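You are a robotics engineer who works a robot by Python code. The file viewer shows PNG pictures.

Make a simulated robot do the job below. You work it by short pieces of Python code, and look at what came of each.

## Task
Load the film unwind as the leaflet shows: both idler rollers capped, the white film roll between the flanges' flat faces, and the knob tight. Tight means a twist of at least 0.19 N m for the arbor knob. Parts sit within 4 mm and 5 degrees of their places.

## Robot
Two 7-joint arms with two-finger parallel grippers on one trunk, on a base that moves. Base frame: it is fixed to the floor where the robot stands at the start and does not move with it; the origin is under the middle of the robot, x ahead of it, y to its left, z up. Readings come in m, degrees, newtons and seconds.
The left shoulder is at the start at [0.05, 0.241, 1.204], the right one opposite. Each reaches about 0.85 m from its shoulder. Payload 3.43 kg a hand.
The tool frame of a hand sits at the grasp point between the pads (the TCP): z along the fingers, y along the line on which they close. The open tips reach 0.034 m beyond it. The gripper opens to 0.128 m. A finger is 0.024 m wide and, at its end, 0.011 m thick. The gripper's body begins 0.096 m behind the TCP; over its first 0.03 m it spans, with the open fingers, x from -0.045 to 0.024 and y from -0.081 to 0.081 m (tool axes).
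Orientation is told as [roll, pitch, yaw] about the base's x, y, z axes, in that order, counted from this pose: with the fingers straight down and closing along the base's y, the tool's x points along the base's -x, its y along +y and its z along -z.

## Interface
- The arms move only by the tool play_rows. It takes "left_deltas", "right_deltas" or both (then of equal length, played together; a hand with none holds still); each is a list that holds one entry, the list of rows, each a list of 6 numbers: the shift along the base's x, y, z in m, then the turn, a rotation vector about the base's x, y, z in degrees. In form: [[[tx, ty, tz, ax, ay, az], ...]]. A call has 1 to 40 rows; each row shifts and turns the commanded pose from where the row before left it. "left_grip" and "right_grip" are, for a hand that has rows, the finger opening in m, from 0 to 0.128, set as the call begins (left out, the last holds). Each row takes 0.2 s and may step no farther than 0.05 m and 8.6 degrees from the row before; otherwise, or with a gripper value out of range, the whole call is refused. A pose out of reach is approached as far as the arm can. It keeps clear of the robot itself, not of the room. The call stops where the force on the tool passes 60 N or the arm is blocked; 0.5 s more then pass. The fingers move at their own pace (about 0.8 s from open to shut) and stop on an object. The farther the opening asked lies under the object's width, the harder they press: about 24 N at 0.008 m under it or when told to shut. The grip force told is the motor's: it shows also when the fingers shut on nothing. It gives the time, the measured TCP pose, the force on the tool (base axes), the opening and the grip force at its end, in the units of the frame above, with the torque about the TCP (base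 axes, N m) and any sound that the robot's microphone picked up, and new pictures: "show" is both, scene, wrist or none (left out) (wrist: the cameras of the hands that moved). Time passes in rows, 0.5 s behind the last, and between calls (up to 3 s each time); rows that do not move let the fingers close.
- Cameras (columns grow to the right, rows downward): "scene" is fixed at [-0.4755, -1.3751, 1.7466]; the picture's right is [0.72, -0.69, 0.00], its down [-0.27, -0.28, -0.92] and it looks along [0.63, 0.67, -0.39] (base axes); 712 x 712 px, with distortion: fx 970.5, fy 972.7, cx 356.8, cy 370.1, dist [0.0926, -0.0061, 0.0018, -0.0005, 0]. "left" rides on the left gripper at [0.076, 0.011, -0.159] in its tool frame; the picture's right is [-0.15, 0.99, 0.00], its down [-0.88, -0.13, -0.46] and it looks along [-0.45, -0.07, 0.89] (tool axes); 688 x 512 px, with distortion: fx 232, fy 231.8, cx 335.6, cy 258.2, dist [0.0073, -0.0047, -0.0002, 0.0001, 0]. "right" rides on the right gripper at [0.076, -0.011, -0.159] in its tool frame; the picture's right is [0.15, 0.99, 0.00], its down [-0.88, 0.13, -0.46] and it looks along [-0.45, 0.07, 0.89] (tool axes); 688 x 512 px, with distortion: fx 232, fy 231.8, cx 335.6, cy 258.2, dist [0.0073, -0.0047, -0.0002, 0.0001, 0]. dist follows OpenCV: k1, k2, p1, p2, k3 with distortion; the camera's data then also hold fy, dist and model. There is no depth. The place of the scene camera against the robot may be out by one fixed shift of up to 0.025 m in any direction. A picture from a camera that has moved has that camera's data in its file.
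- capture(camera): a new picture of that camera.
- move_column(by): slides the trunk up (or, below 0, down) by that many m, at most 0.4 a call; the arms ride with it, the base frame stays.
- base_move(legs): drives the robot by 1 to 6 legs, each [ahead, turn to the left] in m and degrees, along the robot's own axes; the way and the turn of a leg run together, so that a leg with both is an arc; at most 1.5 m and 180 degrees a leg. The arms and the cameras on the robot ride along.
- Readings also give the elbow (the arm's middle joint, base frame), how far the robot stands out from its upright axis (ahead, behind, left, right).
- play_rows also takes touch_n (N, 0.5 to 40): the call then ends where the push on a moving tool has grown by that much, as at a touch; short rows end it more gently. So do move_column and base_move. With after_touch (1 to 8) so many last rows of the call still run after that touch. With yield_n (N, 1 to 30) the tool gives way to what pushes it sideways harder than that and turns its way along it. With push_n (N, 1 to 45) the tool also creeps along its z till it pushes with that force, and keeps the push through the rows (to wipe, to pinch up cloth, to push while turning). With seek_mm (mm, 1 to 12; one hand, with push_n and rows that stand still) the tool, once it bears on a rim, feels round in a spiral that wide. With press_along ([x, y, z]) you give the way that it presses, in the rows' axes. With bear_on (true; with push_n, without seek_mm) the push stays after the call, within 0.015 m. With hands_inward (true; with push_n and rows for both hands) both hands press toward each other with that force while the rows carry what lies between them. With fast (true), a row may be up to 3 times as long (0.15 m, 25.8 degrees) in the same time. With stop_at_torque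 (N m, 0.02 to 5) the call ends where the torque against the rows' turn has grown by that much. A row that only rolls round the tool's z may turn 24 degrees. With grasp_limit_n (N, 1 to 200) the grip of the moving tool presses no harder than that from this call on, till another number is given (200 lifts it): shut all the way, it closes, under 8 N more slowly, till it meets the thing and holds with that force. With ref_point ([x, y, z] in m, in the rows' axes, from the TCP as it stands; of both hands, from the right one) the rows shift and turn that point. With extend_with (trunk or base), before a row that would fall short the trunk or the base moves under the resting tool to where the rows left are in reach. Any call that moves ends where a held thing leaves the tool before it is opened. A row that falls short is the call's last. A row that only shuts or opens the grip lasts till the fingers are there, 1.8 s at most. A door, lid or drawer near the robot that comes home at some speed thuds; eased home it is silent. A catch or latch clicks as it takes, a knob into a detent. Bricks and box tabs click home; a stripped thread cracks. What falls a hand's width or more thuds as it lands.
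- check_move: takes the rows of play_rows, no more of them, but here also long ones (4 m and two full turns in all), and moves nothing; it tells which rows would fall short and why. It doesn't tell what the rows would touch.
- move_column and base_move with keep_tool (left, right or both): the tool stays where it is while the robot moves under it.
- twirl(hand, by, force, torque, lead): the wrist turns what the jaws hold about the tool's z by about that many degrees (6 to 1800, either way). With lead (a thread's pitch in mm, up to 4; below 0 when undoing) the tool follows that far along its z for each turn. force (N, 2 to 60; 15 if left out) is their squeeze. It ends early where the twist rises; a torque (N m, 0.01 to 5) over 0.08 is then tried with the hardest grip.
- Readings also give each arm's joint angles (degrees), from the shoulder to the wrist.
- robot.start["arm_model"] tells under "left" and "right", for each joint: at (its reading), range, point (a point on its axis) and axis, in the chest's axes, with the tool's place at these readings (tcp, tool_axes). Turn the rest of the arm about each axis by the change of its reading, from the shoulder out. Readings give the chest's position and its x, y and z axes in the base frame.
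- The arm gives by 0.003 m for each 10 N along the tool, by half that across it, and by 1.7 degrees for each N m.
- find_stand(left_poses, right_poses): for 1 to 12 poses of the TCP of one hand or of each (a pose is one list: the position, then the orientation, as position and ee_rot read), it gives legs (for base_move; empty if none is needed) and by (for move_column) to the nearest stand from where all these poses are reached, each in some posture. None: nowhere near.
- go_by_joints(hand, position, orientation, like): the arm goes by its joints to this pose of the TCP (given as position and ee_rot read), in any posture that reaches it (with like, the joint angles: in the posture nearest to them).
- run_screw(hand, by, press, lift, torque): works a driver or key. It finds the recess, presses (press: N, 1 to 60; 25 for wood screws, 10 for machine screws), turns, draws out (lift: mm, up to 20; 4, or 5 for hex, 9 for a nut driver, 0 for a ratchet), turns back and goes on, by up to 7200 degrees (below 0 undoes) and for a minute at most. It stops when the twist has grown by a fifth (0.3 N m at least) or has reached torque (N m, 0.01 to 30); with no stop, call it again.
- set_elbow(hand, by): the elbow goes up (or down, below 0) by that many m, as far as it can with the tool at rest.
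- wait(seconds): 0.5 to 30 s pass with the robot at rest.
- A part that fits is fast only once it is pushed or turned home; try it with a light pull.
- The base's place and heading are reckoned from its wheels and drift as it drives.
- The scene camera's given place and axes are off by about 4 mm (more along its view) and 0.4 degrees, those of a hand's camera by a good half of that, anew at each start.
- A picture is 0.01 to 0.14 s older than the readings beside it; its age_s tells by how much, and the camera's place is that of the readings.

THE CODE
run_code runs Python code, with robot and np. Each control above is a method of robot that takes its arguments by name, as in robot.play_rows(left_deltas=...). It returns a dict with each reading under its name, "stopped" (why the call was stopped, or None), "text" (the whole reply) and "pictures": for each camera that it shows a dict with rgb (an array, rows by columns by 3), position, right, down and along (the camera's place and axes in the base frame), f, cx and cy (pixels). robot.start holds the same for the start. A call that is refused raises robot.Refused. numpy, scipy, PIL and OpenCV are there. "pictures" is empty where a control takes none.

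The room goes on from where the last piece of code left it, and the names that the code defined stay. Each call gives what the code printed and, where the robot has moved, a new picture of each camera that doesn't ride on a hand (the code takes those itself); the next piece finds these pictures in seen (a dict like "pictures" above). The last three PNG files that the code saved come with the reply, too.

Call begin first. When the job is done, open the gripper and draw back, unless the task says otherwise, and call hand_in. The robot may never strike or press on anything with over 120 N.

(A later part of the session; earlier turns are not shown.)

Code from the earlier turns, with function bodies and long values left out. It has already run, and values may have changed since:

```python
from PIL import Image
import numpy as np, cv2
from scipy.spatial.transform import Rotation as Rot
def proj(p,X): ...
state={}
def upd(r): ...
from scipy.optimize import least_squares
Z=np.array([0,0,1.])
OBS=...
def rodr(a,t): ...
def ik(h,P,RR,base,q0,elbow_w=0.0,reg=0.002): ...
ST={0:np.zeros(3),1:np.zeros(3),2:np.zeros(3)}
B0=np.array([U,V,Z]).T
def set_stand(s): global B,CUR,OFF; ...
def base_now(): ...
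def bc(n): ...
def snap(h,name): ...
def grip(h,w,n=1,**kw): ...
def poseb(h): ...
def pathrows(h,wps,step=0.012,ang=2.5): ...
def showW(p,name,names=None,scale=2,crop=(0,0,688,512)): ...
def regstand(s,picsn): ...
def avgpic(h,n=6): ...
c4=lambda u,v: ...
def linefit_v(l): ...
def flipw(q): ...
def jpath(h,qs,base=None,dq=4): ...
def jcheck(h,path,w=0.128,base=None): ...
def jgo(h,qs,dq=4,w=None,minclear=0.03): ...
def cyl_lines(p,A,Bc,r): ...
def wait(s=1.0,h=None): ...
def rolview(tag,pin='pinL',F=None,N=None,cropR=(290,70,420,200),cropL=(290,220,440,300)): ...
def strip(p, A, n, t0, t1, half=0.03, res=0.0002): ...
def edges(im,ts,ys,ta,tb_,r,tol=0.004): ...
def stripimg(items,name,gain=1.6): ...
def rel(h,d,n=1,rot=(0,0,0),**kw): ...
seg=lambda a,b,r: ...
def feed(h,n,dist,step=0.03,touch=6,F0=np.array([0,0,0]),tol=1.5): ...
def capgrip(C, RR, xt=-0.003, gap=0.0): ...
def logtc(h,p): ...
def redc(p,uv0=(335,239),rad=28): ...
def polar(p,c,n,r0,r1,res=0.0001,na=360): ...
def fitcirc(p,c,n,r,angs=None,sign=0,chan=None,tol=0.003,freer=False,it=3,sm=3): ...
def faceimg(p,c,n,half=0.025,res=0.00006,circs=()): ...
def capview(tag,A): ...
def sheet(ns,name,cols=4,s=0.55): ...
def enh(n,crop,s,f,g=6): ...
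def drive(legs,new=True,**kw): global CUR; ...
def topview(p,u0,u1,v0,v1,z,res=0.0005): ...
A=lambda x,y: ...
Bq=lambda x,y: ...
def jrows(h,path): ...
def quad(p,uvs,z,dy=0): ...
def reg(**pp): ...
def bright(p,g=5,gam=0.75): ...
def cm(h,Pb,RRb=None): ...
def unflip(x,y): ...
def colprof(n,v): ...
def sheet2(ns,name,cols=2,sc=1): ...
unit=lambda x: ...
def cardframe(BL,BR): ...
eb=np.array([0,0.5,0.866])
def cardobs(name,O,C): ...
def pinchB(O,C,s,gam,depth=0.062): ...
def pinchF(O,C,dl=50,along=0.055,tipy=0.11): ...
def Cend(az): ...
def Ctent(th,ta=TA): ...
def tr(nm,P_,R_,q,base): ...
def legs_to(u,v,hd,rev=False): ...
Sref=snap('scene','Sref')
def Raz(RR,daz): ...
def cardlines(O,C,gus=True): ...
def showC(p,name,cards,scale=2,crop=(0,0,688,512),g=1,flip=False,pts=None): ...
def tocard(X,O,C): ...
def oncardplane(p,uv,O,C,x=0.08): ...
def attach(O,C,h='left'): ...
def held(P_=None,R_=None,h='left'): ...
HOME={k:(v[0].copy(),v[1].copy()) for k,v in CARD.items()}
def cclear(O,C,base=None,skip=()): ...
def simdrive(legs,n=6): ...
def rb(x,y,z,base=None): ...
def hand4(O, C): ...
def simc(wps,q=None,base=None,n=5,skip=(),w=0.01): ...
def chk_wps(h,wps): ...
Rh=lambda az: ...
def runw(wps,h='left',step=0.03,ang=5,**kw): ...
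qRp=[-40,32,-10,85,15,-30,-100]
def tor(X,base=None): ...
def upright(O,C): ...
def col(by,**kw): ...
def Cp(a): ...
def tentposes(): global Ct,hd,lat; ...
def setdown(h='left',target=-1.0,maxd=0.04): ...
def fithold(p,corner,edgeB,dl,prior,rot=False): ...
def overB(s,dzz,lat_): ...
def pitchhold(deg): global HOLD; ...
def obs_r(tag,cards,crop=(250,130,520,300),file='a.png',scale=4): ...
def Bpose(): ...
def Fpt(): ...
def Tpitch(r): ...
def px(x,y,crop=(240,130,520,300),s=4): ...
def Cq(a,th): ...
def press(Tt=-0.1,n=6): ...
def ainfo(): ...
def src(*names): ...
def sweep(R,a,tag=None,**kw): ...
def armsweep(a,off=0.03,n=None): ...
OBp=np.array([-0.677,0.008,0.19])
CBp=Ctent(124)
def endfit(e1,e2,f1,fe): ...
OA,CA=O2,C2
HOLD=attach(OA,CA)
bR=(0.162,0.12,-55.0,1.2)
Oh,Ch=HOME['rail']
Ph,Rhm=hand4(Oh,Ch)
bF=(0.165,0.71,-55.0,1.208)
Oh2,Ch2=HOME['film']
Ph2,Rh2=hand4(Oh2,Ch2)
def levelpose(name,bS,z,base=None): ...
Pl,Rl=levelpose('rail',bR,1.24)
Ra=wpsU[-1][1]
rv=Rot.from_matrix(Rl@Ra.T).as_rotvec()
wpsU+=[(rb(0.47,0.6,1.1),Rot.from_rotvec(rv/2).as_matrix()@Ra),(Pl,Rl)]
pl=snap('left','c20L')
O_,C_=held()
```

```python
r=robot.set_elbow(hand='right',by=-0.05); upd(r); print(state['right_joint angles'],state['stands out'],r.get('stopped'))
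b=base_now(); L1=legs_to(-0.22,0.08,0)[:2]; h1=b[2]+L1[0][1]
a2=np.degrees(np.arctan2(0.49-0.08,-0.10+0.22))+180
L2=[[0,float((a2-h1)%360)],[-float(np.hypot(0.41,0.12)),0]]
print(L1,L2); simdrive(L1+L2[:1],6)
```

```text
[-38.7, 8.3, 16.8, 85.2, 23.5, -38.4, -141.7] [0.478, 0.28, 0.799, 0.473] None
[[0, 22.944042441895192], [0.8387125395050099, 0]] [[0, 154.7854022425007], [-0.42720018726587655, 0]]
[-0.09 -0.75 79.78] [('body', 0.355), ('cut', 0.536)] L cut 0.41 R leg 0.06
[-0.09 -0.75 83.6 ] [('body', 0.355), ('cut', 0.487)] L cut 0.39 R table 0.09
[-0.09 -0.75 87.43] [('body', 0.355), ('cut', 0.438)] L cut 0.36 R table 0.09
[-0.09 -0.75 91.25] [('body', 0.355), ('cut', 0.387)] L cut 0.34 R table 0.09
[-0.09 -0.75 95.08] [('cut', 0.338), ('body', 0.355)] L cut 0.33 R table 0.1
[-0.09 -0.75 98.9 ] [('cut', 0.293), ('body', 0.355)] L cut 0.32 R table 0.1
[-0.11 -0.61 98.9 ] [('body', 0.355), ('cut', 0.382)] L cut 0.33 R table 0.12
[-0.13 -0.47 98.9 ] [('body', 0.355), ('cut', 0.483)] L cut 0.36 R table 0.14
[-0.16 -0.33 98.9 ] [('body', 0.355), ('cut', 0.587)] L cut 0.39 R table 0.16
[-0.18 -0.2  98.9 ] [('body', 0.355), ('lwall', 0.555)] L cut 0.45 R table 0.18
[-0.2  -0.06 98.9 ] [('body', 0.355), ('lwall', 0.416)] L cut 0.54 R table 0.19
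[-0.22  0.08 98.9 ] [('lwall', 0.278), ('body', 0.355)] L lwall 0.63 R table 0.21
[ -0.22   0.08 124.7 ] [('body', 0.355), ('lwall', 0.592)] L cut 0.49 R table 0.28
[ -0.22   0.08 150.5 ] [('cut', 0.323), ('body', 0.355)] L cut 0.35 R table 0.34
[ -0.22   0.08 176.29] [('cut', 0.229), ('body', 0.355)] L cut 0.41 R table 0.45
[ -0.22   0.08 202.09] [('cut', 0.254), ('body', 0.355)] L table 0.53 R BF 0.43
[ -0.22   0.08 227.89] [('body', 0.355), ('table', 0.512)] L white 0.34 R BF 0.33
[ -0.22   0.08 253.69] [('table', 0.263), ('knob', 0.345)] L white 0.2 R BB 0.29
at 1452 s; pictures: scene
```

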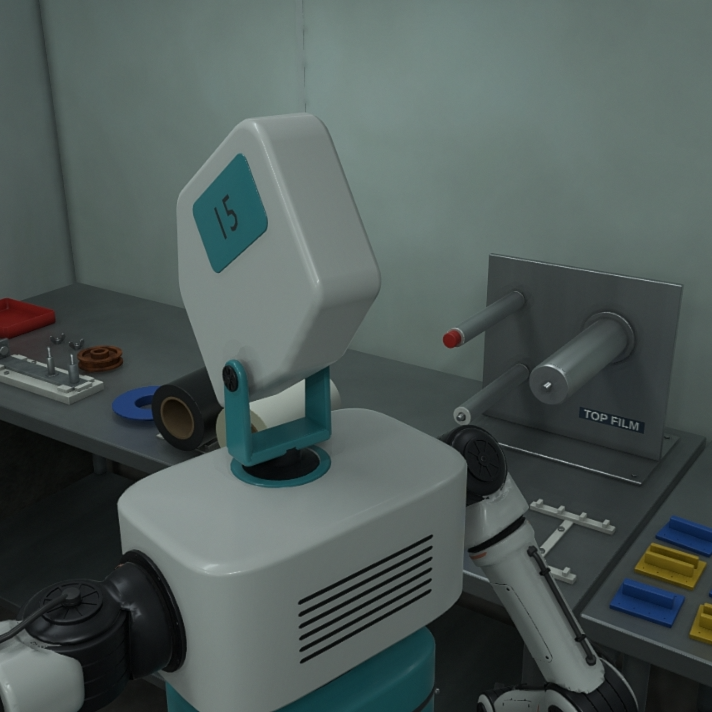

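```python
r=drive(L1); 
if not r.get('stopped'):
    b=base_now(); a2=np.degrees(np.arctan2(0.49-b[1],-0.10-b[0]))+180; r=drive([[0,float((a2-b[2])%360)]])
r=wait(0.5,'left')
pl=snap('left','c21L'); showW(pl,'a.png') if False else None
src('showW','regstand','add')
```

```text
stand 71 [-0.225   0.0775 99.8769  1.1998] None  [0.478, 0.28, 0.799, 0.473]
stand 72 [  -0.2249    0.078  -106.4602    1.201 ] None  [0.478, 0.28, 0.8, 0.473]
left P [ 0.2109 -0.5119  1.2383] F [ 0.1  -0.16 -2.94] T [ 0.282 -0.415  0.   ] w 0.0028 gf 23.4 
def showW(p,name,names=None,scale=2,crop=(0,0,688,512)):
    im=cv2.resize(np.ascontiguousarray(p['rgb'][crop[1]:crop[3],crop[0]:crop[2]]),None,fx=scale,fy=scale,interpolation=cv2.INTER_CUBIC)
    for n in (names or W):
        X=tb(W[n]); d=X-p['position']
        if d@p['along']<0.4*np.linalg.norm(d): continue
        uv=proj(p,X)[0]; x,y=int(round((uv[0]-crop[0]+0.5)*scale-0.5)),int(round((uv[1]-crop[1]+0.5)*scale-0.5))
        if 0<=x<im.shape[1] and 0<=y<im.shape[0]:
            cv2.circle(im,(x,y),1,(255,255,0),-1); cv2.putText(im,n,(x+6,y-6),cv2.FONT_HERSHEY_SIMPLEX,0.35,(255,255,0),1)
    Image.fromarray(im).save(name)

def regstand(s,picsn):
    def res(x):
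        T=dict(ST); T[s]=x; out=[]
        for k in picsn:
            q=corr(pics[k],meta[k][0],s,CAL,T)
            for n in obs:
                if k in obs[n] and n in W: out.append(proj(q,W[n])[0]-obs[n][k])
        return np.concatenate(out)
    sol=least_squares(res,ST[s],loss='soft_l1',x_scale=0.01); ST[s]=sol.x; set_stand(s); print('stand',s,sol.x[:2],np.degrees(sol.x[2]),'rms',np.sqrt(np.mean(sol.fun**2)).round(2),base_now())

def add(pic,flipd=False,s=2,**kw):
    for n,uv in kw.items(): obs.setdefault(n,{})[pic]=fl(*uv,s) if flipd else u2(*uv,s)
at 1465 s; pictures: scene
```

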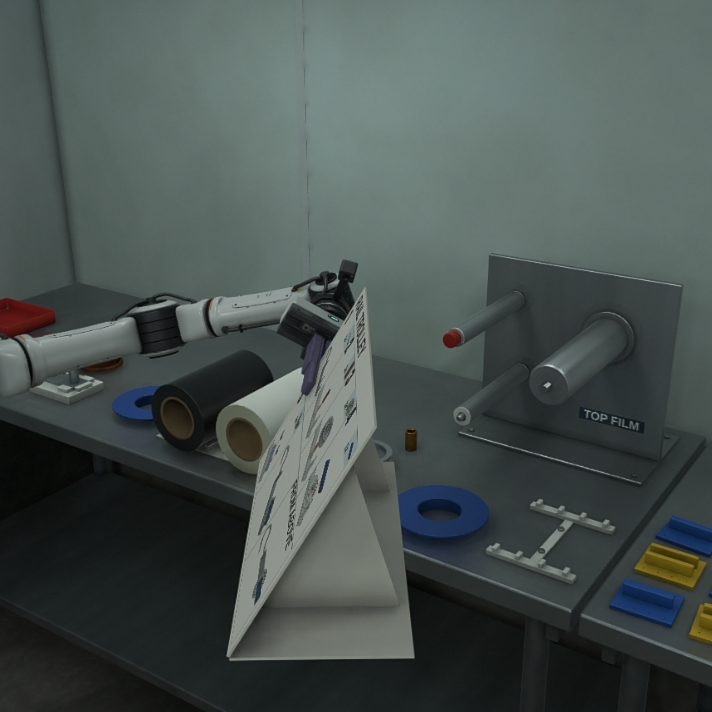

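```python
ps=snap('scene','c22S'); showC(ps,'a.png',[held()],scale=2,crop=(100,230,560,700))
showW(bc('c21L'),'b.png')
```

```text
at 1465 s; pictures: a.png, b.png
```

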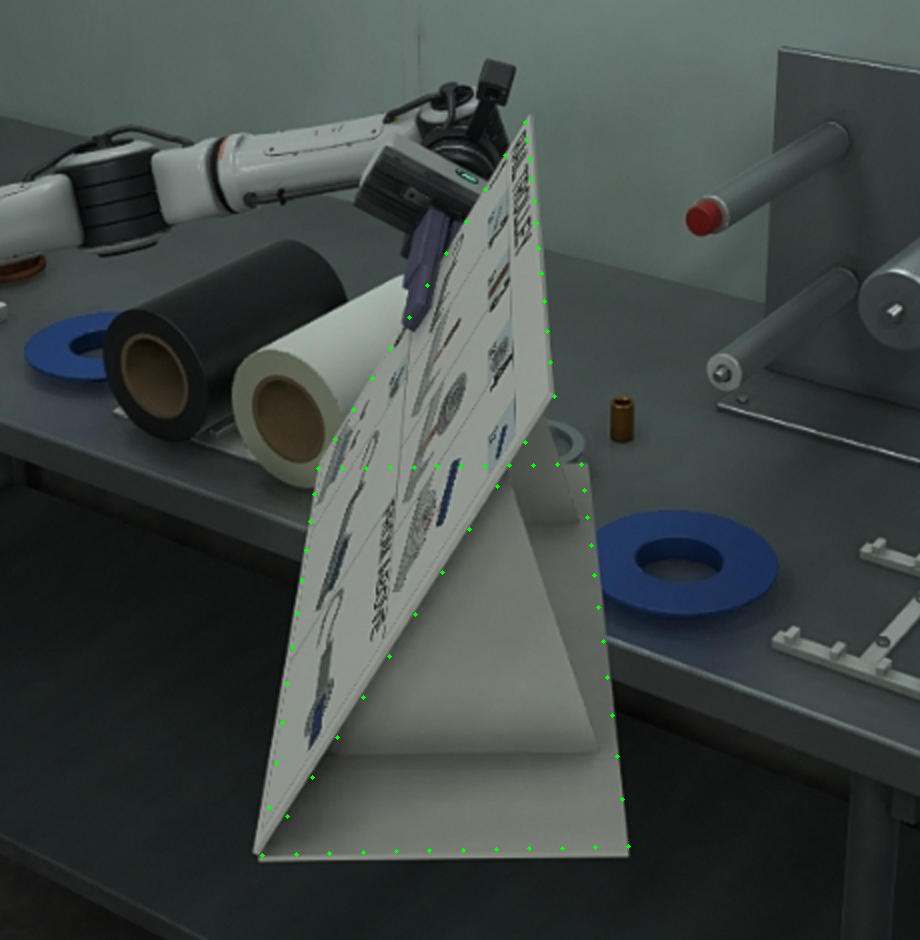

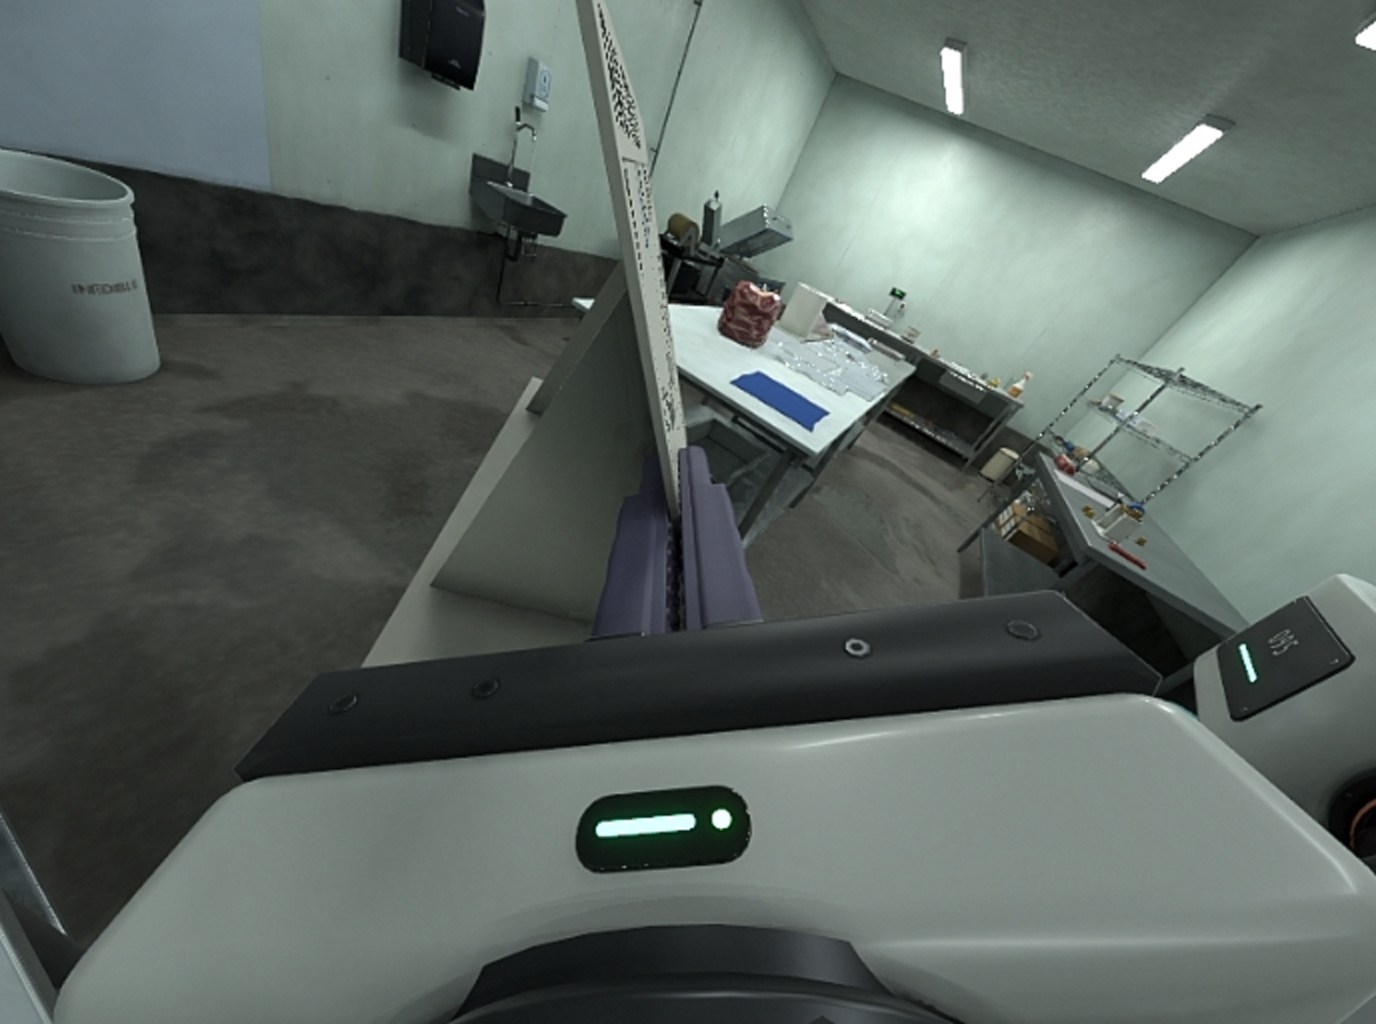

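```python
b=base_now(); L=[[-float(np.hypot(0.49-b[1],-0.10-b[0])),0],[0,float(-55-b[2])],[0.45,0]]
simdrive(L,4)
r=drive(L[:2]); r=wait(0.5,'left')
pl=snap('left','c23L'); showW(pl,'a.png')
```

```text
[  -0.19    0.18 -106.52] [('table', 0.254), ('knob', 0.289)] L black 0.19 R BB 0.32
[  -0.16    0.28 -106.52] [('white', 0.222), ('knob', 0.239)] L black 0.17 R BF 0.36
[  -0.13    0.39 -106.52] [('white', 0.154), ('knob', 0.223)] L black 0.19 R BF 0.41
[  -0.1     0.49 -106.52] [('white', 0.105), ('black', 0.165)] L strap 0.18 R lwall 0.35
[ -0.1    0.49 -93.64] [('black', 0.085), ('white', 0.088)] L strap 0.18 R lwall 0.41
[ -0.1    0.49 -80.76] [('black', 0.084), ('white', 0.085)] L strap 0.18 R BF 0.42
[ -0.1    0.49 -67.88] [('black', 0.085), ('white', 0.091)] L strap 0.18 R BF 0.41
[ -0.1    0.49 -55.  ] [('black', 0.093), ('strap', 0.136)] L strap 0.19 R BF 0.41
[ -0.04   0.4  -55.  ] [('black', 0.086), ('white', 0.13)] L strap 0.18 R BF 0.43
[  0.03   0.31 -55.  ] [('black', 0.087), ('white', 0.091)] L strap 0.18 R floor 0.47
[  0.09   0.21 -55.  ] [('white', 0.089), ('black', 0.091)] L strap 0.18 R floor 0.47
[  0.16   0.12 -55.  ] [('plate', 0.099), ('white', 0.117)] L wall 0.18 R black 0.46
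stand 73 [ -0.1027   0.4946 -55.3356   1.2008] None  [0.478, 0.28, 0.8, 0.473]
left P [0.6317 0.4648 1.2385] F [-0.23  0.01 -2.89] T [ 0.481  0.003 -0.01 ] w 0.0028 gf 24.1
at 1470 s; pictures: scene, a.png
```

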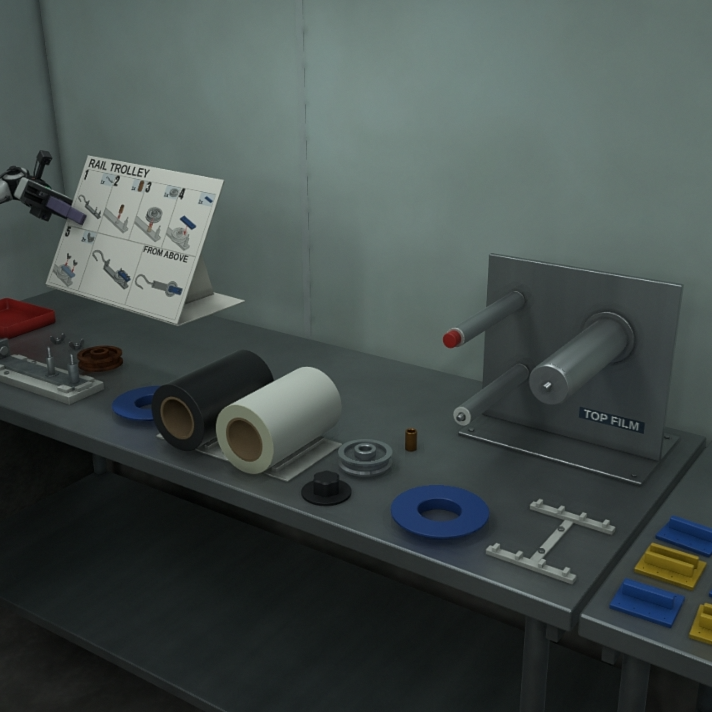

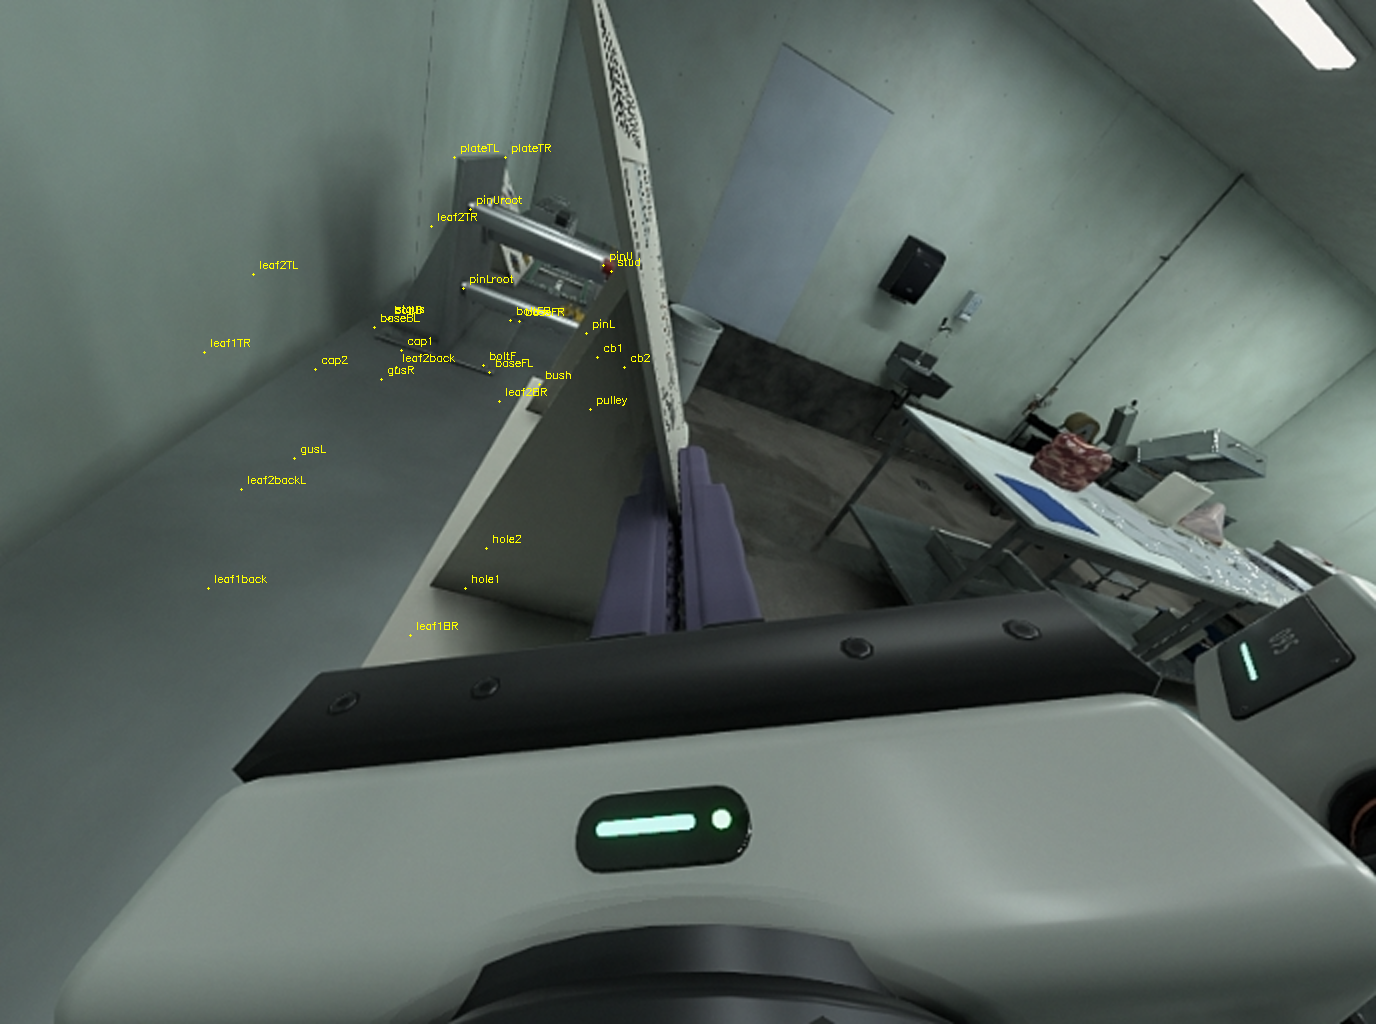

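```python
r=drive([[0.452,0]]); r=wait(0.5,'left')
Oh,Ch=HOME['rail']; print(held()[0],Oh)
b=base_now(); b2=(b[0],b[1],b[2],1.146)
w=[hand4(Oh+[0,0,0.16],Ch),hand4(Oh+[0,0,0.05],Ch),hand4(Oh+[0,0,0.0],Ch)]
simc(w,base=b2,skip=('table',))
pl=snap('left','c24L'); showW(pl,'a.png')
ps=snap('scene','c24S'); showC(ps,'b.png',[held()],scale=3,crop=(150,100,520,400))
```

```text
stand 74 [  0.1515   0.1272 -55.6961   1.1999] None  [0.478, 0.28, 0.8, 0.473]
left P [0.8861 0.0929 1.2385] F [ 0.26 -0.08 -2.95] T [ 0.488 -0.06   0.04 ] w 0.0028 gf 24.0 
[0.8056 0.1247 1.0938] [0.816  0.1251 0.8615]
[0.897 0.094 1.166] card ('white', 0.067) arm ('strap', 0.123) e 0.0 [ 94.  92. -80.  54. -19.  83. -47.] elb [0.64 0.39 1.15]
[0.897 0.094 1.056] card ('white', 0.04) arm ('strap', 0.117) e 0.0 [ 84.  93. -96.  55.   0.  79. -68.] elb [0.64 0.39 1.14]
[0.897 0.094 1.006] card ('white', 0.045) arm ('strap', 0.111) e 0.0 [  78.   89. -103.   51.   10.   80.  -78.] elb [0.65 0.38 1.14]
at 1474 s; pictures: scene, a.png, b.png
```

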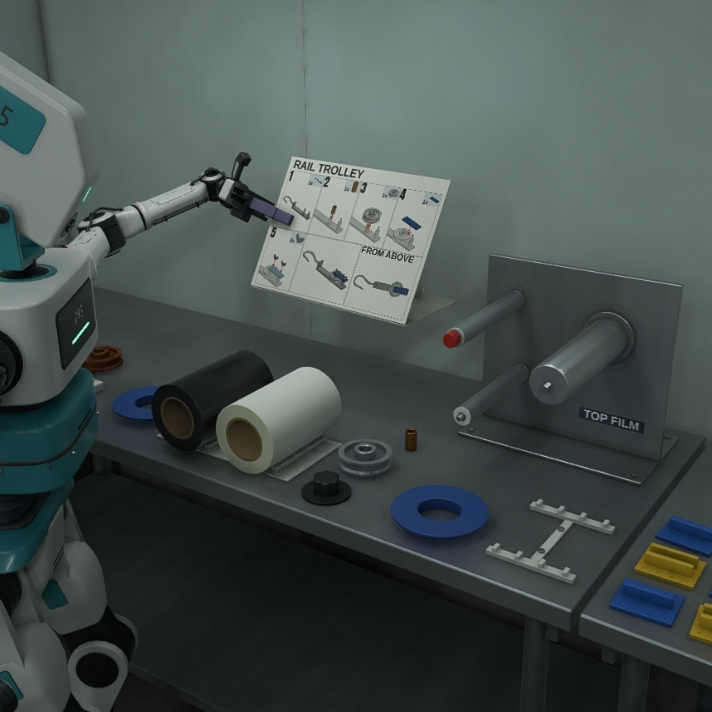

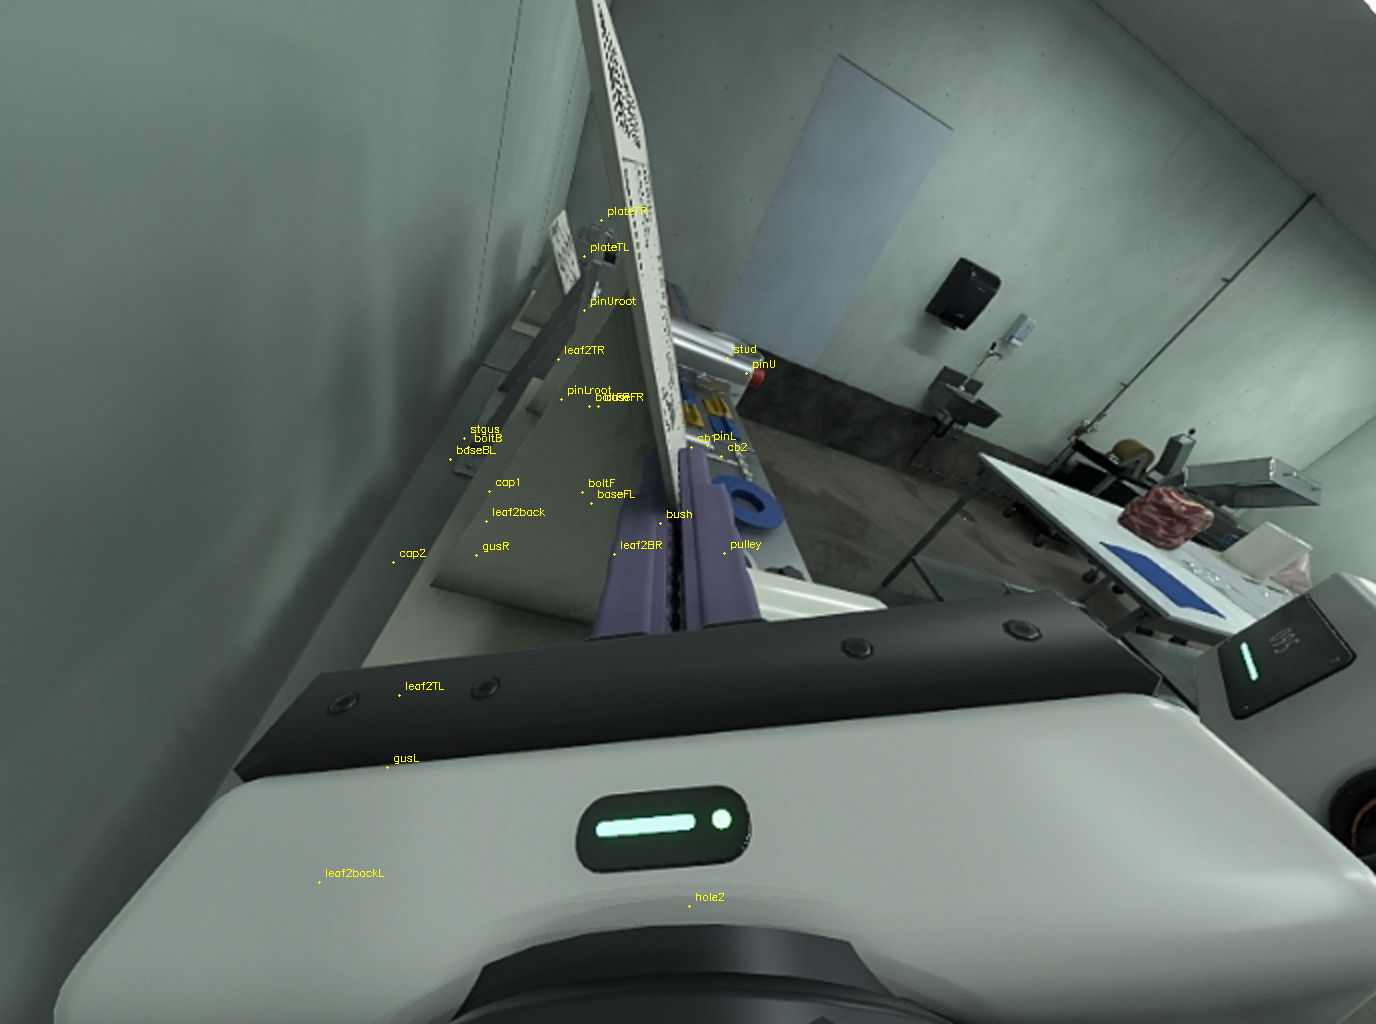

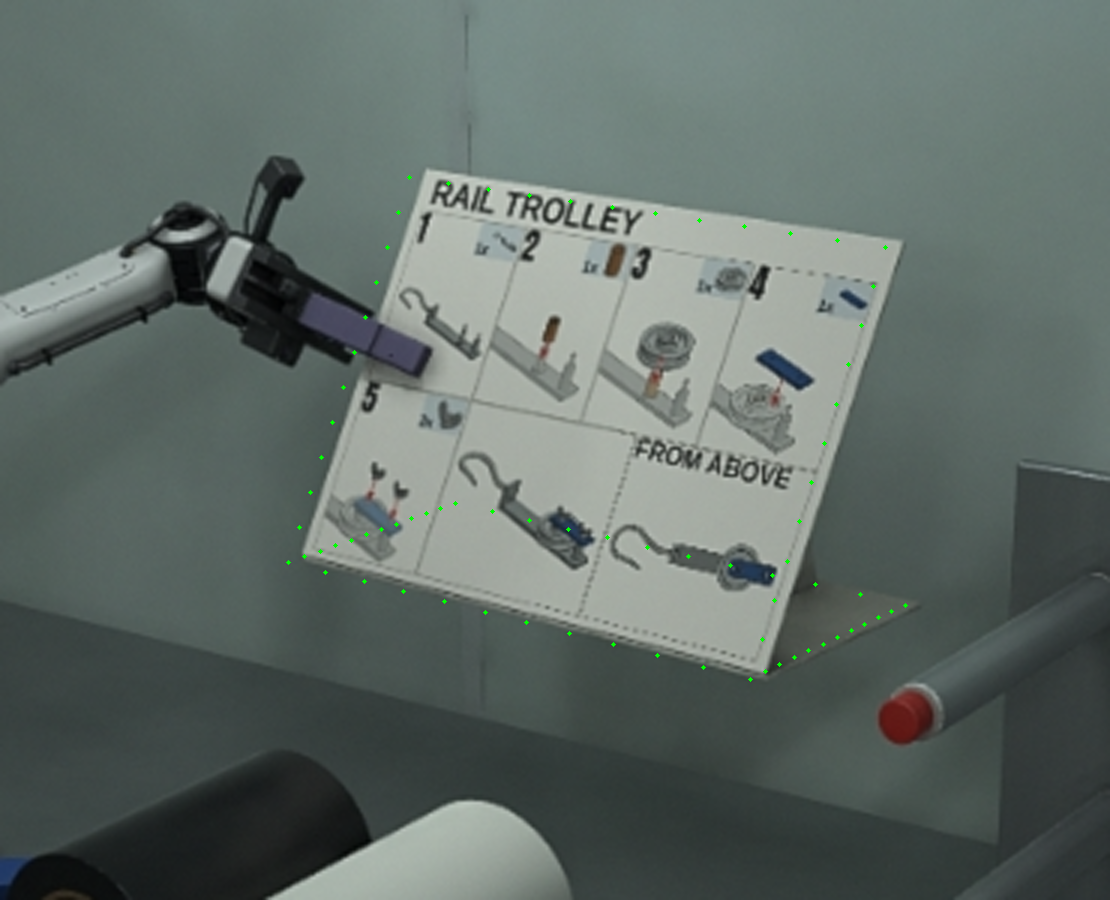

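```python
def cardfit(ps,pts,crop,s,apply=True):
    O_,C_=held(); L_={'TL':0.3*eb,'TR':0.3*eb+[0.42,0,0],'BR':np.array([0.42,0,0]),'BL':np.zeros(3),'KR':np.array([0.42,0.19,0])}
    X=np.array([O_+C_@L_[k] for k in pts]); U=np.array([[crop[0]+(x+0.5)/s-0.5,crop[1]+(y+0.5)/s-0.5] for x,y in pts.values()])
    sol=least_squares(lambda x:(proj(ps,X+[x[0],x[1],0])-U).ravel(),[0,0]); print('shift',sol.x,np.round(sol.fun,1))
    if apply:
        d=B0@np.array([sol.x[0],sol.x[1],0]); ST[CUR]=ST[CUR]+[d[0],d[1],0]; set_stand(CUR); print(held()[0]-O_,base_now())
cardfit(ps,dict(TL=(427,169),TR=(904,240),BR=(767,677),BL=(303,557),KR=(921,605)),(150,100),3)
r=col(1.146-base_now()[3])
w=[hand4(Oh+[0,0,0.16],Ch),hand4(Oh+[0,0,0.03],Ch)]
simc(w,skip=('table',)); r=runw(w,step=0.015,ang=3); r=wait(0.5,'left')
ps=snap('scene','c25S'); showC(ps,'a.png',[held()],scale=3,crop=(150,170,520,470))
S0=Sref['rgb'] if isinstance(Sref,dict) else Sref
Image.fromarray(cv2.resize(np.ascontiguousarray(S0[170:470,150:520]),None,fx=3,fy=3,interpolation=cv2.INTER_CUBIC)).save('b.png')
```

```text
shift [ 0.0133 -0.0056] [-0.2  2.1 -0.5  1.3  0.1 -0.9  0.7  0.6 -0.1 -1.3]
[ 0.0133 -0.0056  0.    ] (0.16495371437597092, 0.12140598490564422, -55.69613608801299, 1.1999)
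col [  0.1658   0.1206 -55.6961   1.1494]  
[0.897 0.094 1.166] card ('white', 0.068) arm ('strap', 0.126) e 0.0 [ 91.  96. -80.  60. -17.  81. -48.] elb [0.64 0.4  1.15]
[0.897 0.094 1.036] card ('white', 0.04) arm ('strap', 0.121) e 0.0 [  83.   95. -100.   59.    4.   77.  -73.] elb [0.65 0.4  1.15]
   [ 91.  96. -78.  60. -18.  81. -47.] elb [0.642  0.402  1.1497] [('strap', 0.123, 'elbow'), ('wall', 0.169, 'body')]
   [ 80.  95. -97.  58.   3.  78. -72.] elb [0.6456 0.3971 1.1447] [('strap', 0.118, 'elbow'), ('table', 0.137, 'body')]
left P [0.9011 0.0943 1.0355] F [-0.1  -0.05 -2.73] T [ 0.51  -0.003  0.05 ] w 0.0028 gf 24.2
at 1479 s; pictures: scene, a.png, b.png
```

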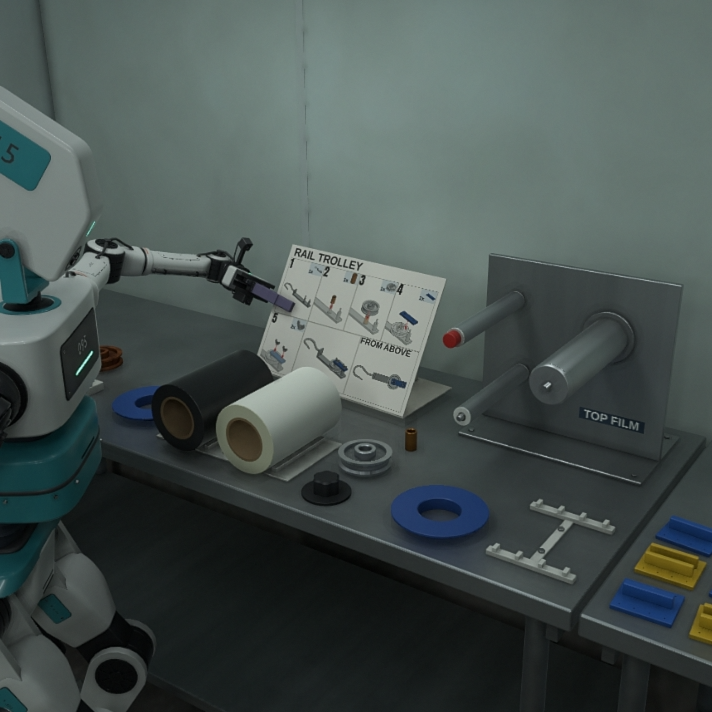

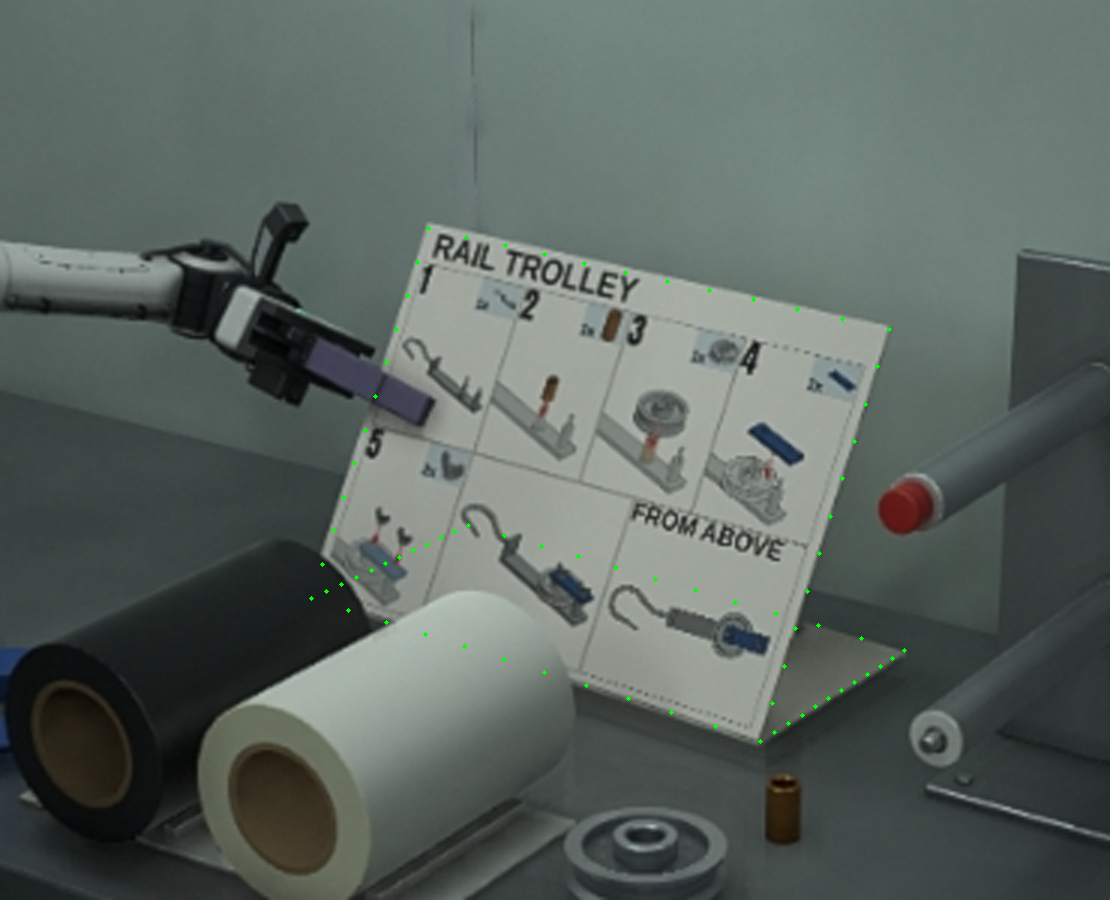

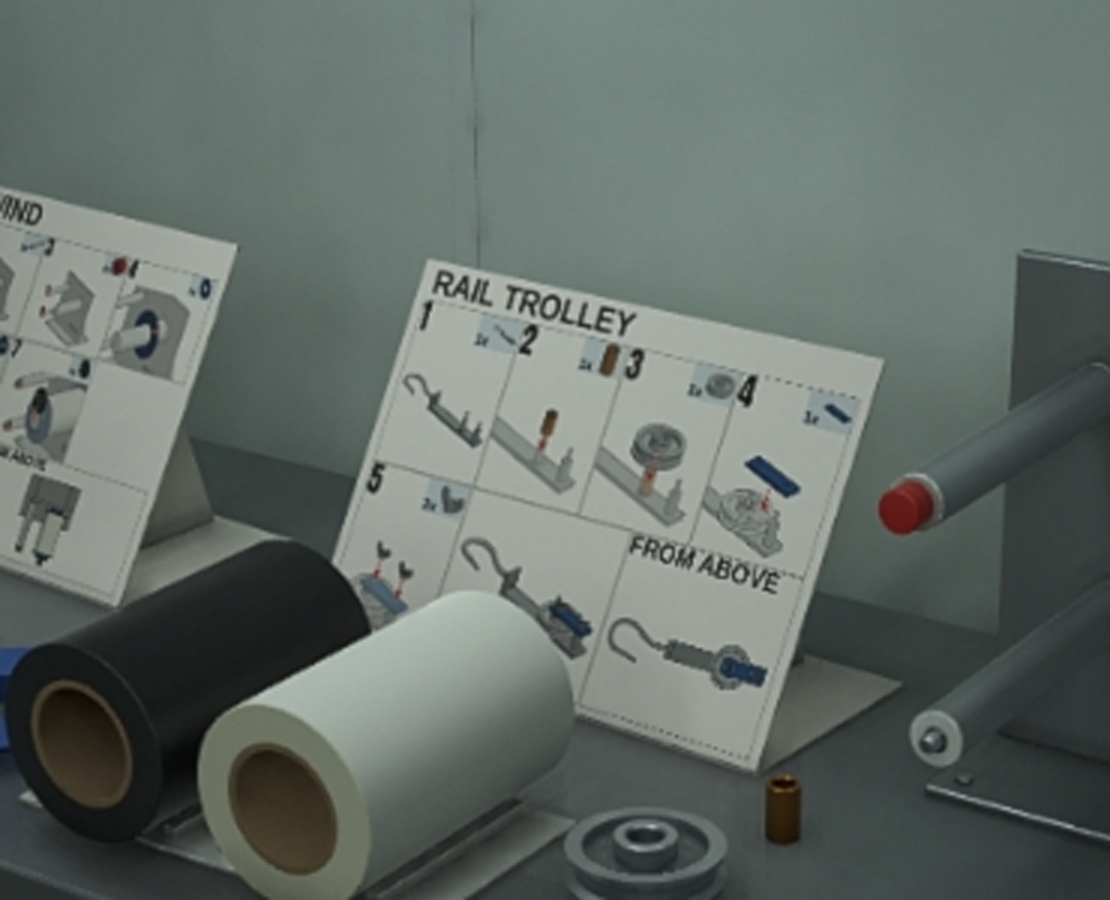

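```python
r=rel('left',[-0.003,0,-0.012],4)
r=setdown(maxd=0.03); print(held()[0],Oh); ORail,CRail=held()
```

```text
left P [0.8967 0.0951 1.0241] F [-0.6  0.1 -3.2] T [0.51 0.03 0.  ] w 0.0028  
left p [0.8554, 0.3059, 1.0073] rot [73.8, 58.7, 170.5] F [-0.1, -0.9, 1.0] T [0.45, 0.09, 0.0] w 0.0028 gf 24.6 J [76.5, 93.6, -101.7, 58.1, 10.2, 77.6, -79.1]
STOPPED stopped in row 9 (left hand): the force on the tool changed by as much as was asked; the commanded pose now lies on the row's line, as far along as the tool got
  | left joints allow a turn about the tool's z of: [90.0, -250.0] | stops so far: 2 | stopped in row 9 (left hand): the force on the tool changed by as much as was asked; the commanded pose now lies on the row's line, as far along as the tool got
left P [0.8956 0.0935 1.0073] F [-0.3 -0.9  1. ] T [ 0.46 -0.    0.  ] w 0.0028  stopped in row 9 (left hand): the force on the tool changed by as much as was asked; the commanded pose now lies on the row's line, as far along as the tool got
left P [0.8956 0.0934 1.0073] F [0.25 0.11 0.19] T [ 0.457 -0.012  0.   ] w 0.0028 gf 24.2 
[0.815  0.1226 0.8622] [0.816  0.1251 0.8615]
at 1483 s; pictures: scene
```

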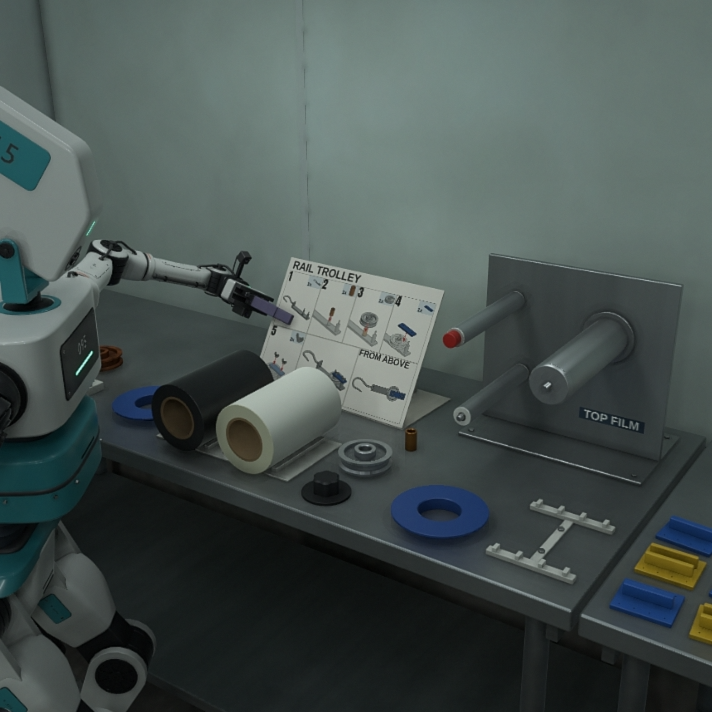

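```python
r=grip('left',0.04,n=4,quiet=True); r=wait(0.5,'left'); HOLDB=HOLD; HOLD=None
cardobs('R',ORail,CRail)
P_,R_=poseb('left'); w=[(P_-R_[:,2]*0.11,R_)]
simc(w,w=0.04); r=rel('left',-R_[:,2]*0.11,22,touch_n=3)
ps=snap('scene','c26S'); 
a=cv2.resize(np.ascontiguousarray(ps['rgb'][220:450,220:480]),None,fx=3,fy=3,interpolation=cv2.INTER_CUBIC); b_=cv2.resize(np.ascontiguousarray(S0[220:450,220:480]),None,fx=3,fy=3,interpolation=cv2.INTER_CUBIC)
Image.fromarray(np.hstack([a,((a.astype(int)+b_)//2).astype(np.uint8)])).save('a.png')
```

```text
left P [0.8959 0.0937 1.0055] F [-0.01 -0.05  0.2 ] T [-0.027  0.016  0.   ] w 0.04 gf 0.1 
[0.91  0.201 1.023] card ('', 9) arm ('RB', 0.017) e 0.0 [  74.   92. -106.   35.   15.  100.  -79.] elb [0.65 0.39 1.14]
left P [0.9095 0.1999 1.0235] F [ 0.4 -0.1  0.2] T [-0.02 -0.04  0.  ] w 0.04
at 1491 s; pictures: scene, a.png
```

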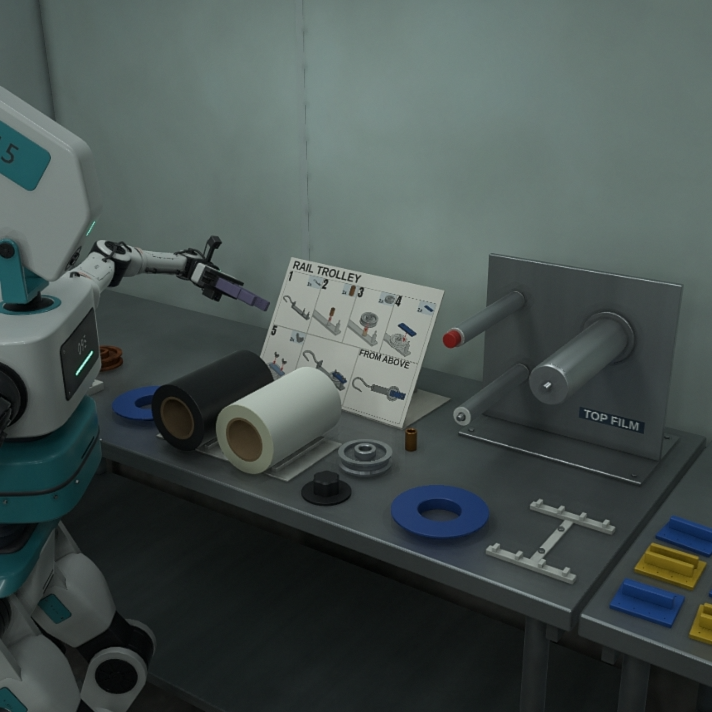

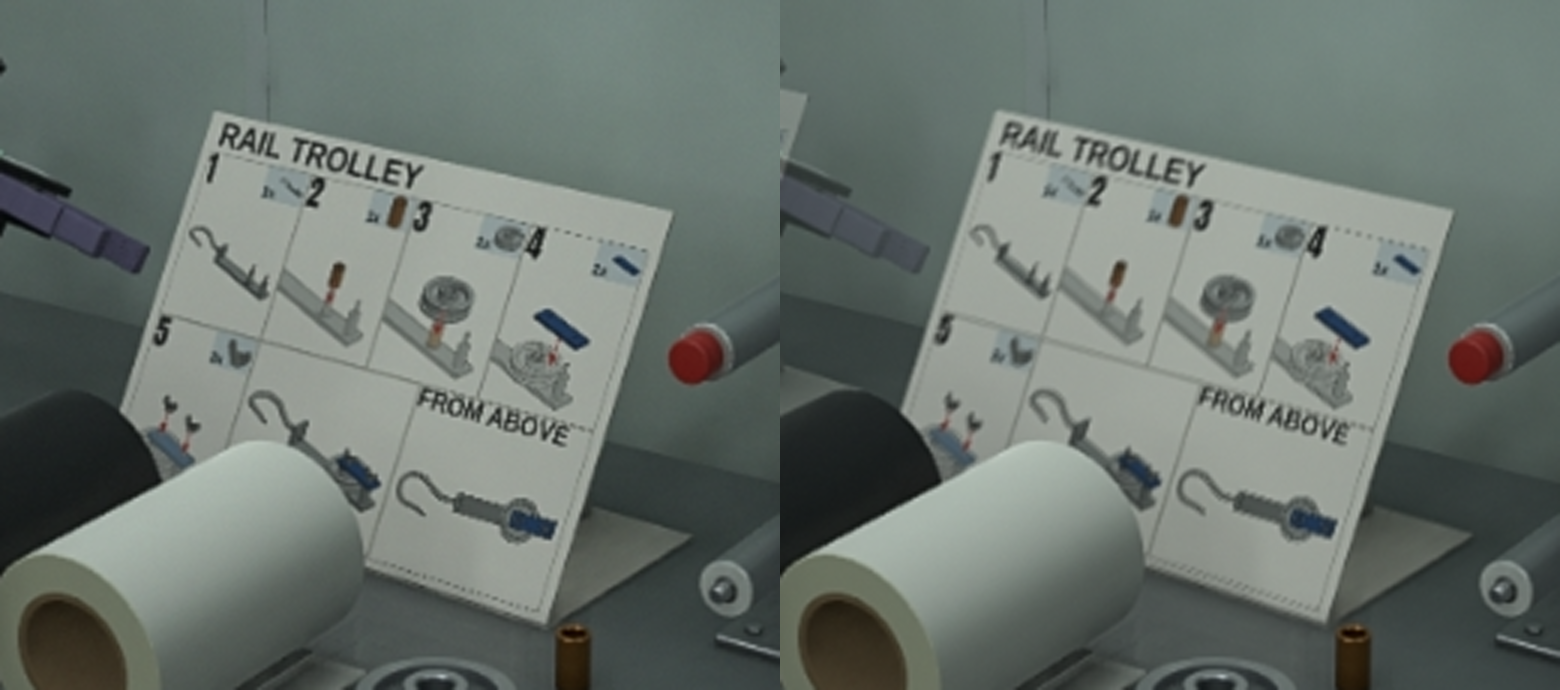

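```python
r=col(0.05); P_,R_=poseb('left'); w=[(P_+[-0.03,0.0,0.17],R_)]; simc(w,w=0.04); r=runw(w,step=0.03)
thB=124; tgt=OBp[:2]-rodr(Z,np.radians(thB))[:2,:2]@[0.21,0.44]; print(tgt)
b=base_now(); p1=np.array(b[:2])-0.3*np.array([np.cos(np.radians(b[2])),np.sin(np.radians(b[2]))]); d=tgt-p1; a=np.degrees(np.arctan2(d[1],d[0]))
L=[[-0.3,0],[0,float(a-b[2])],[float(np.linalg.norm(d)),0],[0,float(thB-360-a)]]; print(L); simdrive(L,4)
```

```text
col [  0.1654   0.1222 -55.6961   1.1958]  
[0.879 0.202 1.244] card ('', 9) arm ('RB', 0.047) e 0.0 [ 76. 104. -63.  52. -13.  95. -48.] elb [0.61 0.43 1.22]
   [ 78. 104. -64.  52. -15.  95. -47.] elb [0.6132 0.4327 1.2152] [('RB', 0.123, 'tip'), ('strap', 0.189, 'elbow')]
[-0.1948  0.0799]
[[-0.3, 0], [0, -67.6570914853075], [0.34594401393925917, 0], [0, -112.6467724266795]]
[  0.12   0.18 -55.7 ]  L strap 0.19 R floor 0.47
[  0.08   0.25 -55.7 ]  L strap 0.19 R floor 0.47
[  0.04   0.31 -55.7 ]  L strap 0.19 R floor 0.47
[ -0.     0.37 -55.7 ]  L strap 0.19 R BF 0.45
[ -0.     0.37 -72.61]  L strap 0.19 R BF 0.42
[ -0.     0.37 -89.52]  L strap 0.19 R BF 0.44
[  -0.      0.37 -106.44]  L white 0.19 R floor 0.47
[  -0.      0.37 -123.35]  L black 0.14 R lwall 0.4
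[  -0.05    0.3  -123.35]  L black 0.15 R BF 0.46
[  -0.1     0.22 -123.35]  L white 0.18 R BF 0.4
[  -0.15    0.15 -123.35]  L white 0.2 R BF 0.36
[  -0.19    0.08 -123.35]  L white 0.23 R BB 0.32
[  -0.19    0.08 -151.51]  L table 0.44 R BF 0.41
[  -0.19    0.08 -179.68]  L cut 0.54 R table 0.44
[  -0.19    0.08 -207.84]  L cut 0.36 R table 0.31
[  -0.19    0.08 -236.  ]  L cut 0.44 R table 0.25
at 1494 s; pictures: scene
```

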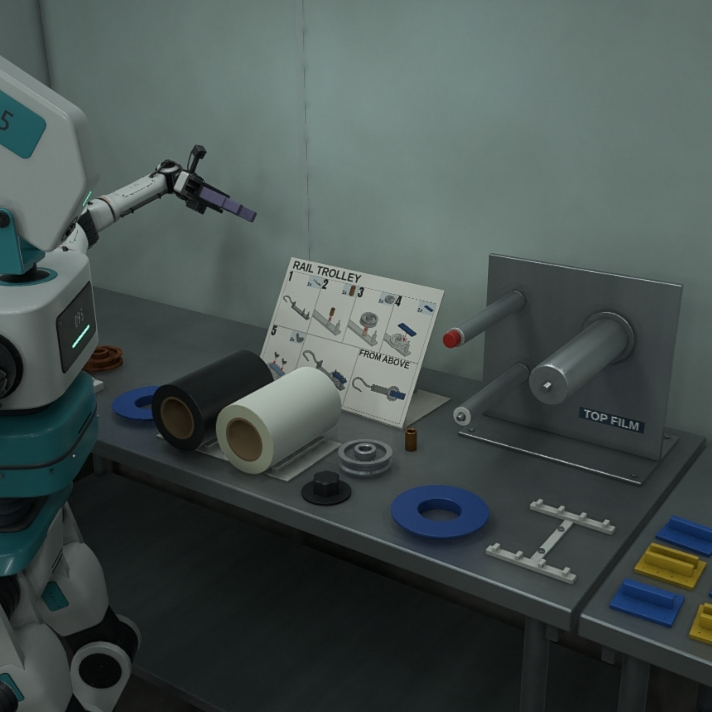

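```python
r=drive(L[:3]); b=base_now(); r=drive([[0,float((thB-b[2])%360-360)]])
print(tor(OBp))
Pf,Rf=pinchF(OBp,CBp,dl=40); print(tor(Pf),Rf[:,2])
b=base_now(); up=b[3]-0.85
Ppre=Pf-CBp[:,0]*0.10+[0,0,up]
q,e,a=ik('left',Ppre,Rf,b,np.array([-24,39,-30,57,34,29,18.])); print(np.round(q),e,a)
qs=[[50,85,-60,70,0,60,-30],[10,60,-45,70,20,40,0],q]
print(jcheck('left',jpath('left',[state['left_joint angles']]+qs),0.04))
```

```text
stand 75 [  -0.1878    0.0821 -123.4631    1.1929] None  [0.383, 0.28, 0.845, 0.473]
stand 76 [ -0.1879   0.0837 124.9806   1.1935] None  [0.382, 0.28, 0.846, 0.473]
[0.2184 0.4441 0.19  ]
[0.2471 0.4302 0.1029] [-0.3473  0.6898 -0.6353]
[-10.  22. -42.   8.  25.  55.  30.] 0.014512618451034916 4.160176785884341
(0.239, 'BB', 'tip', array([-10.,  22., -42.,   8.,  25.,  55.,  30.]))
at 1506 s; pictures: scene
```

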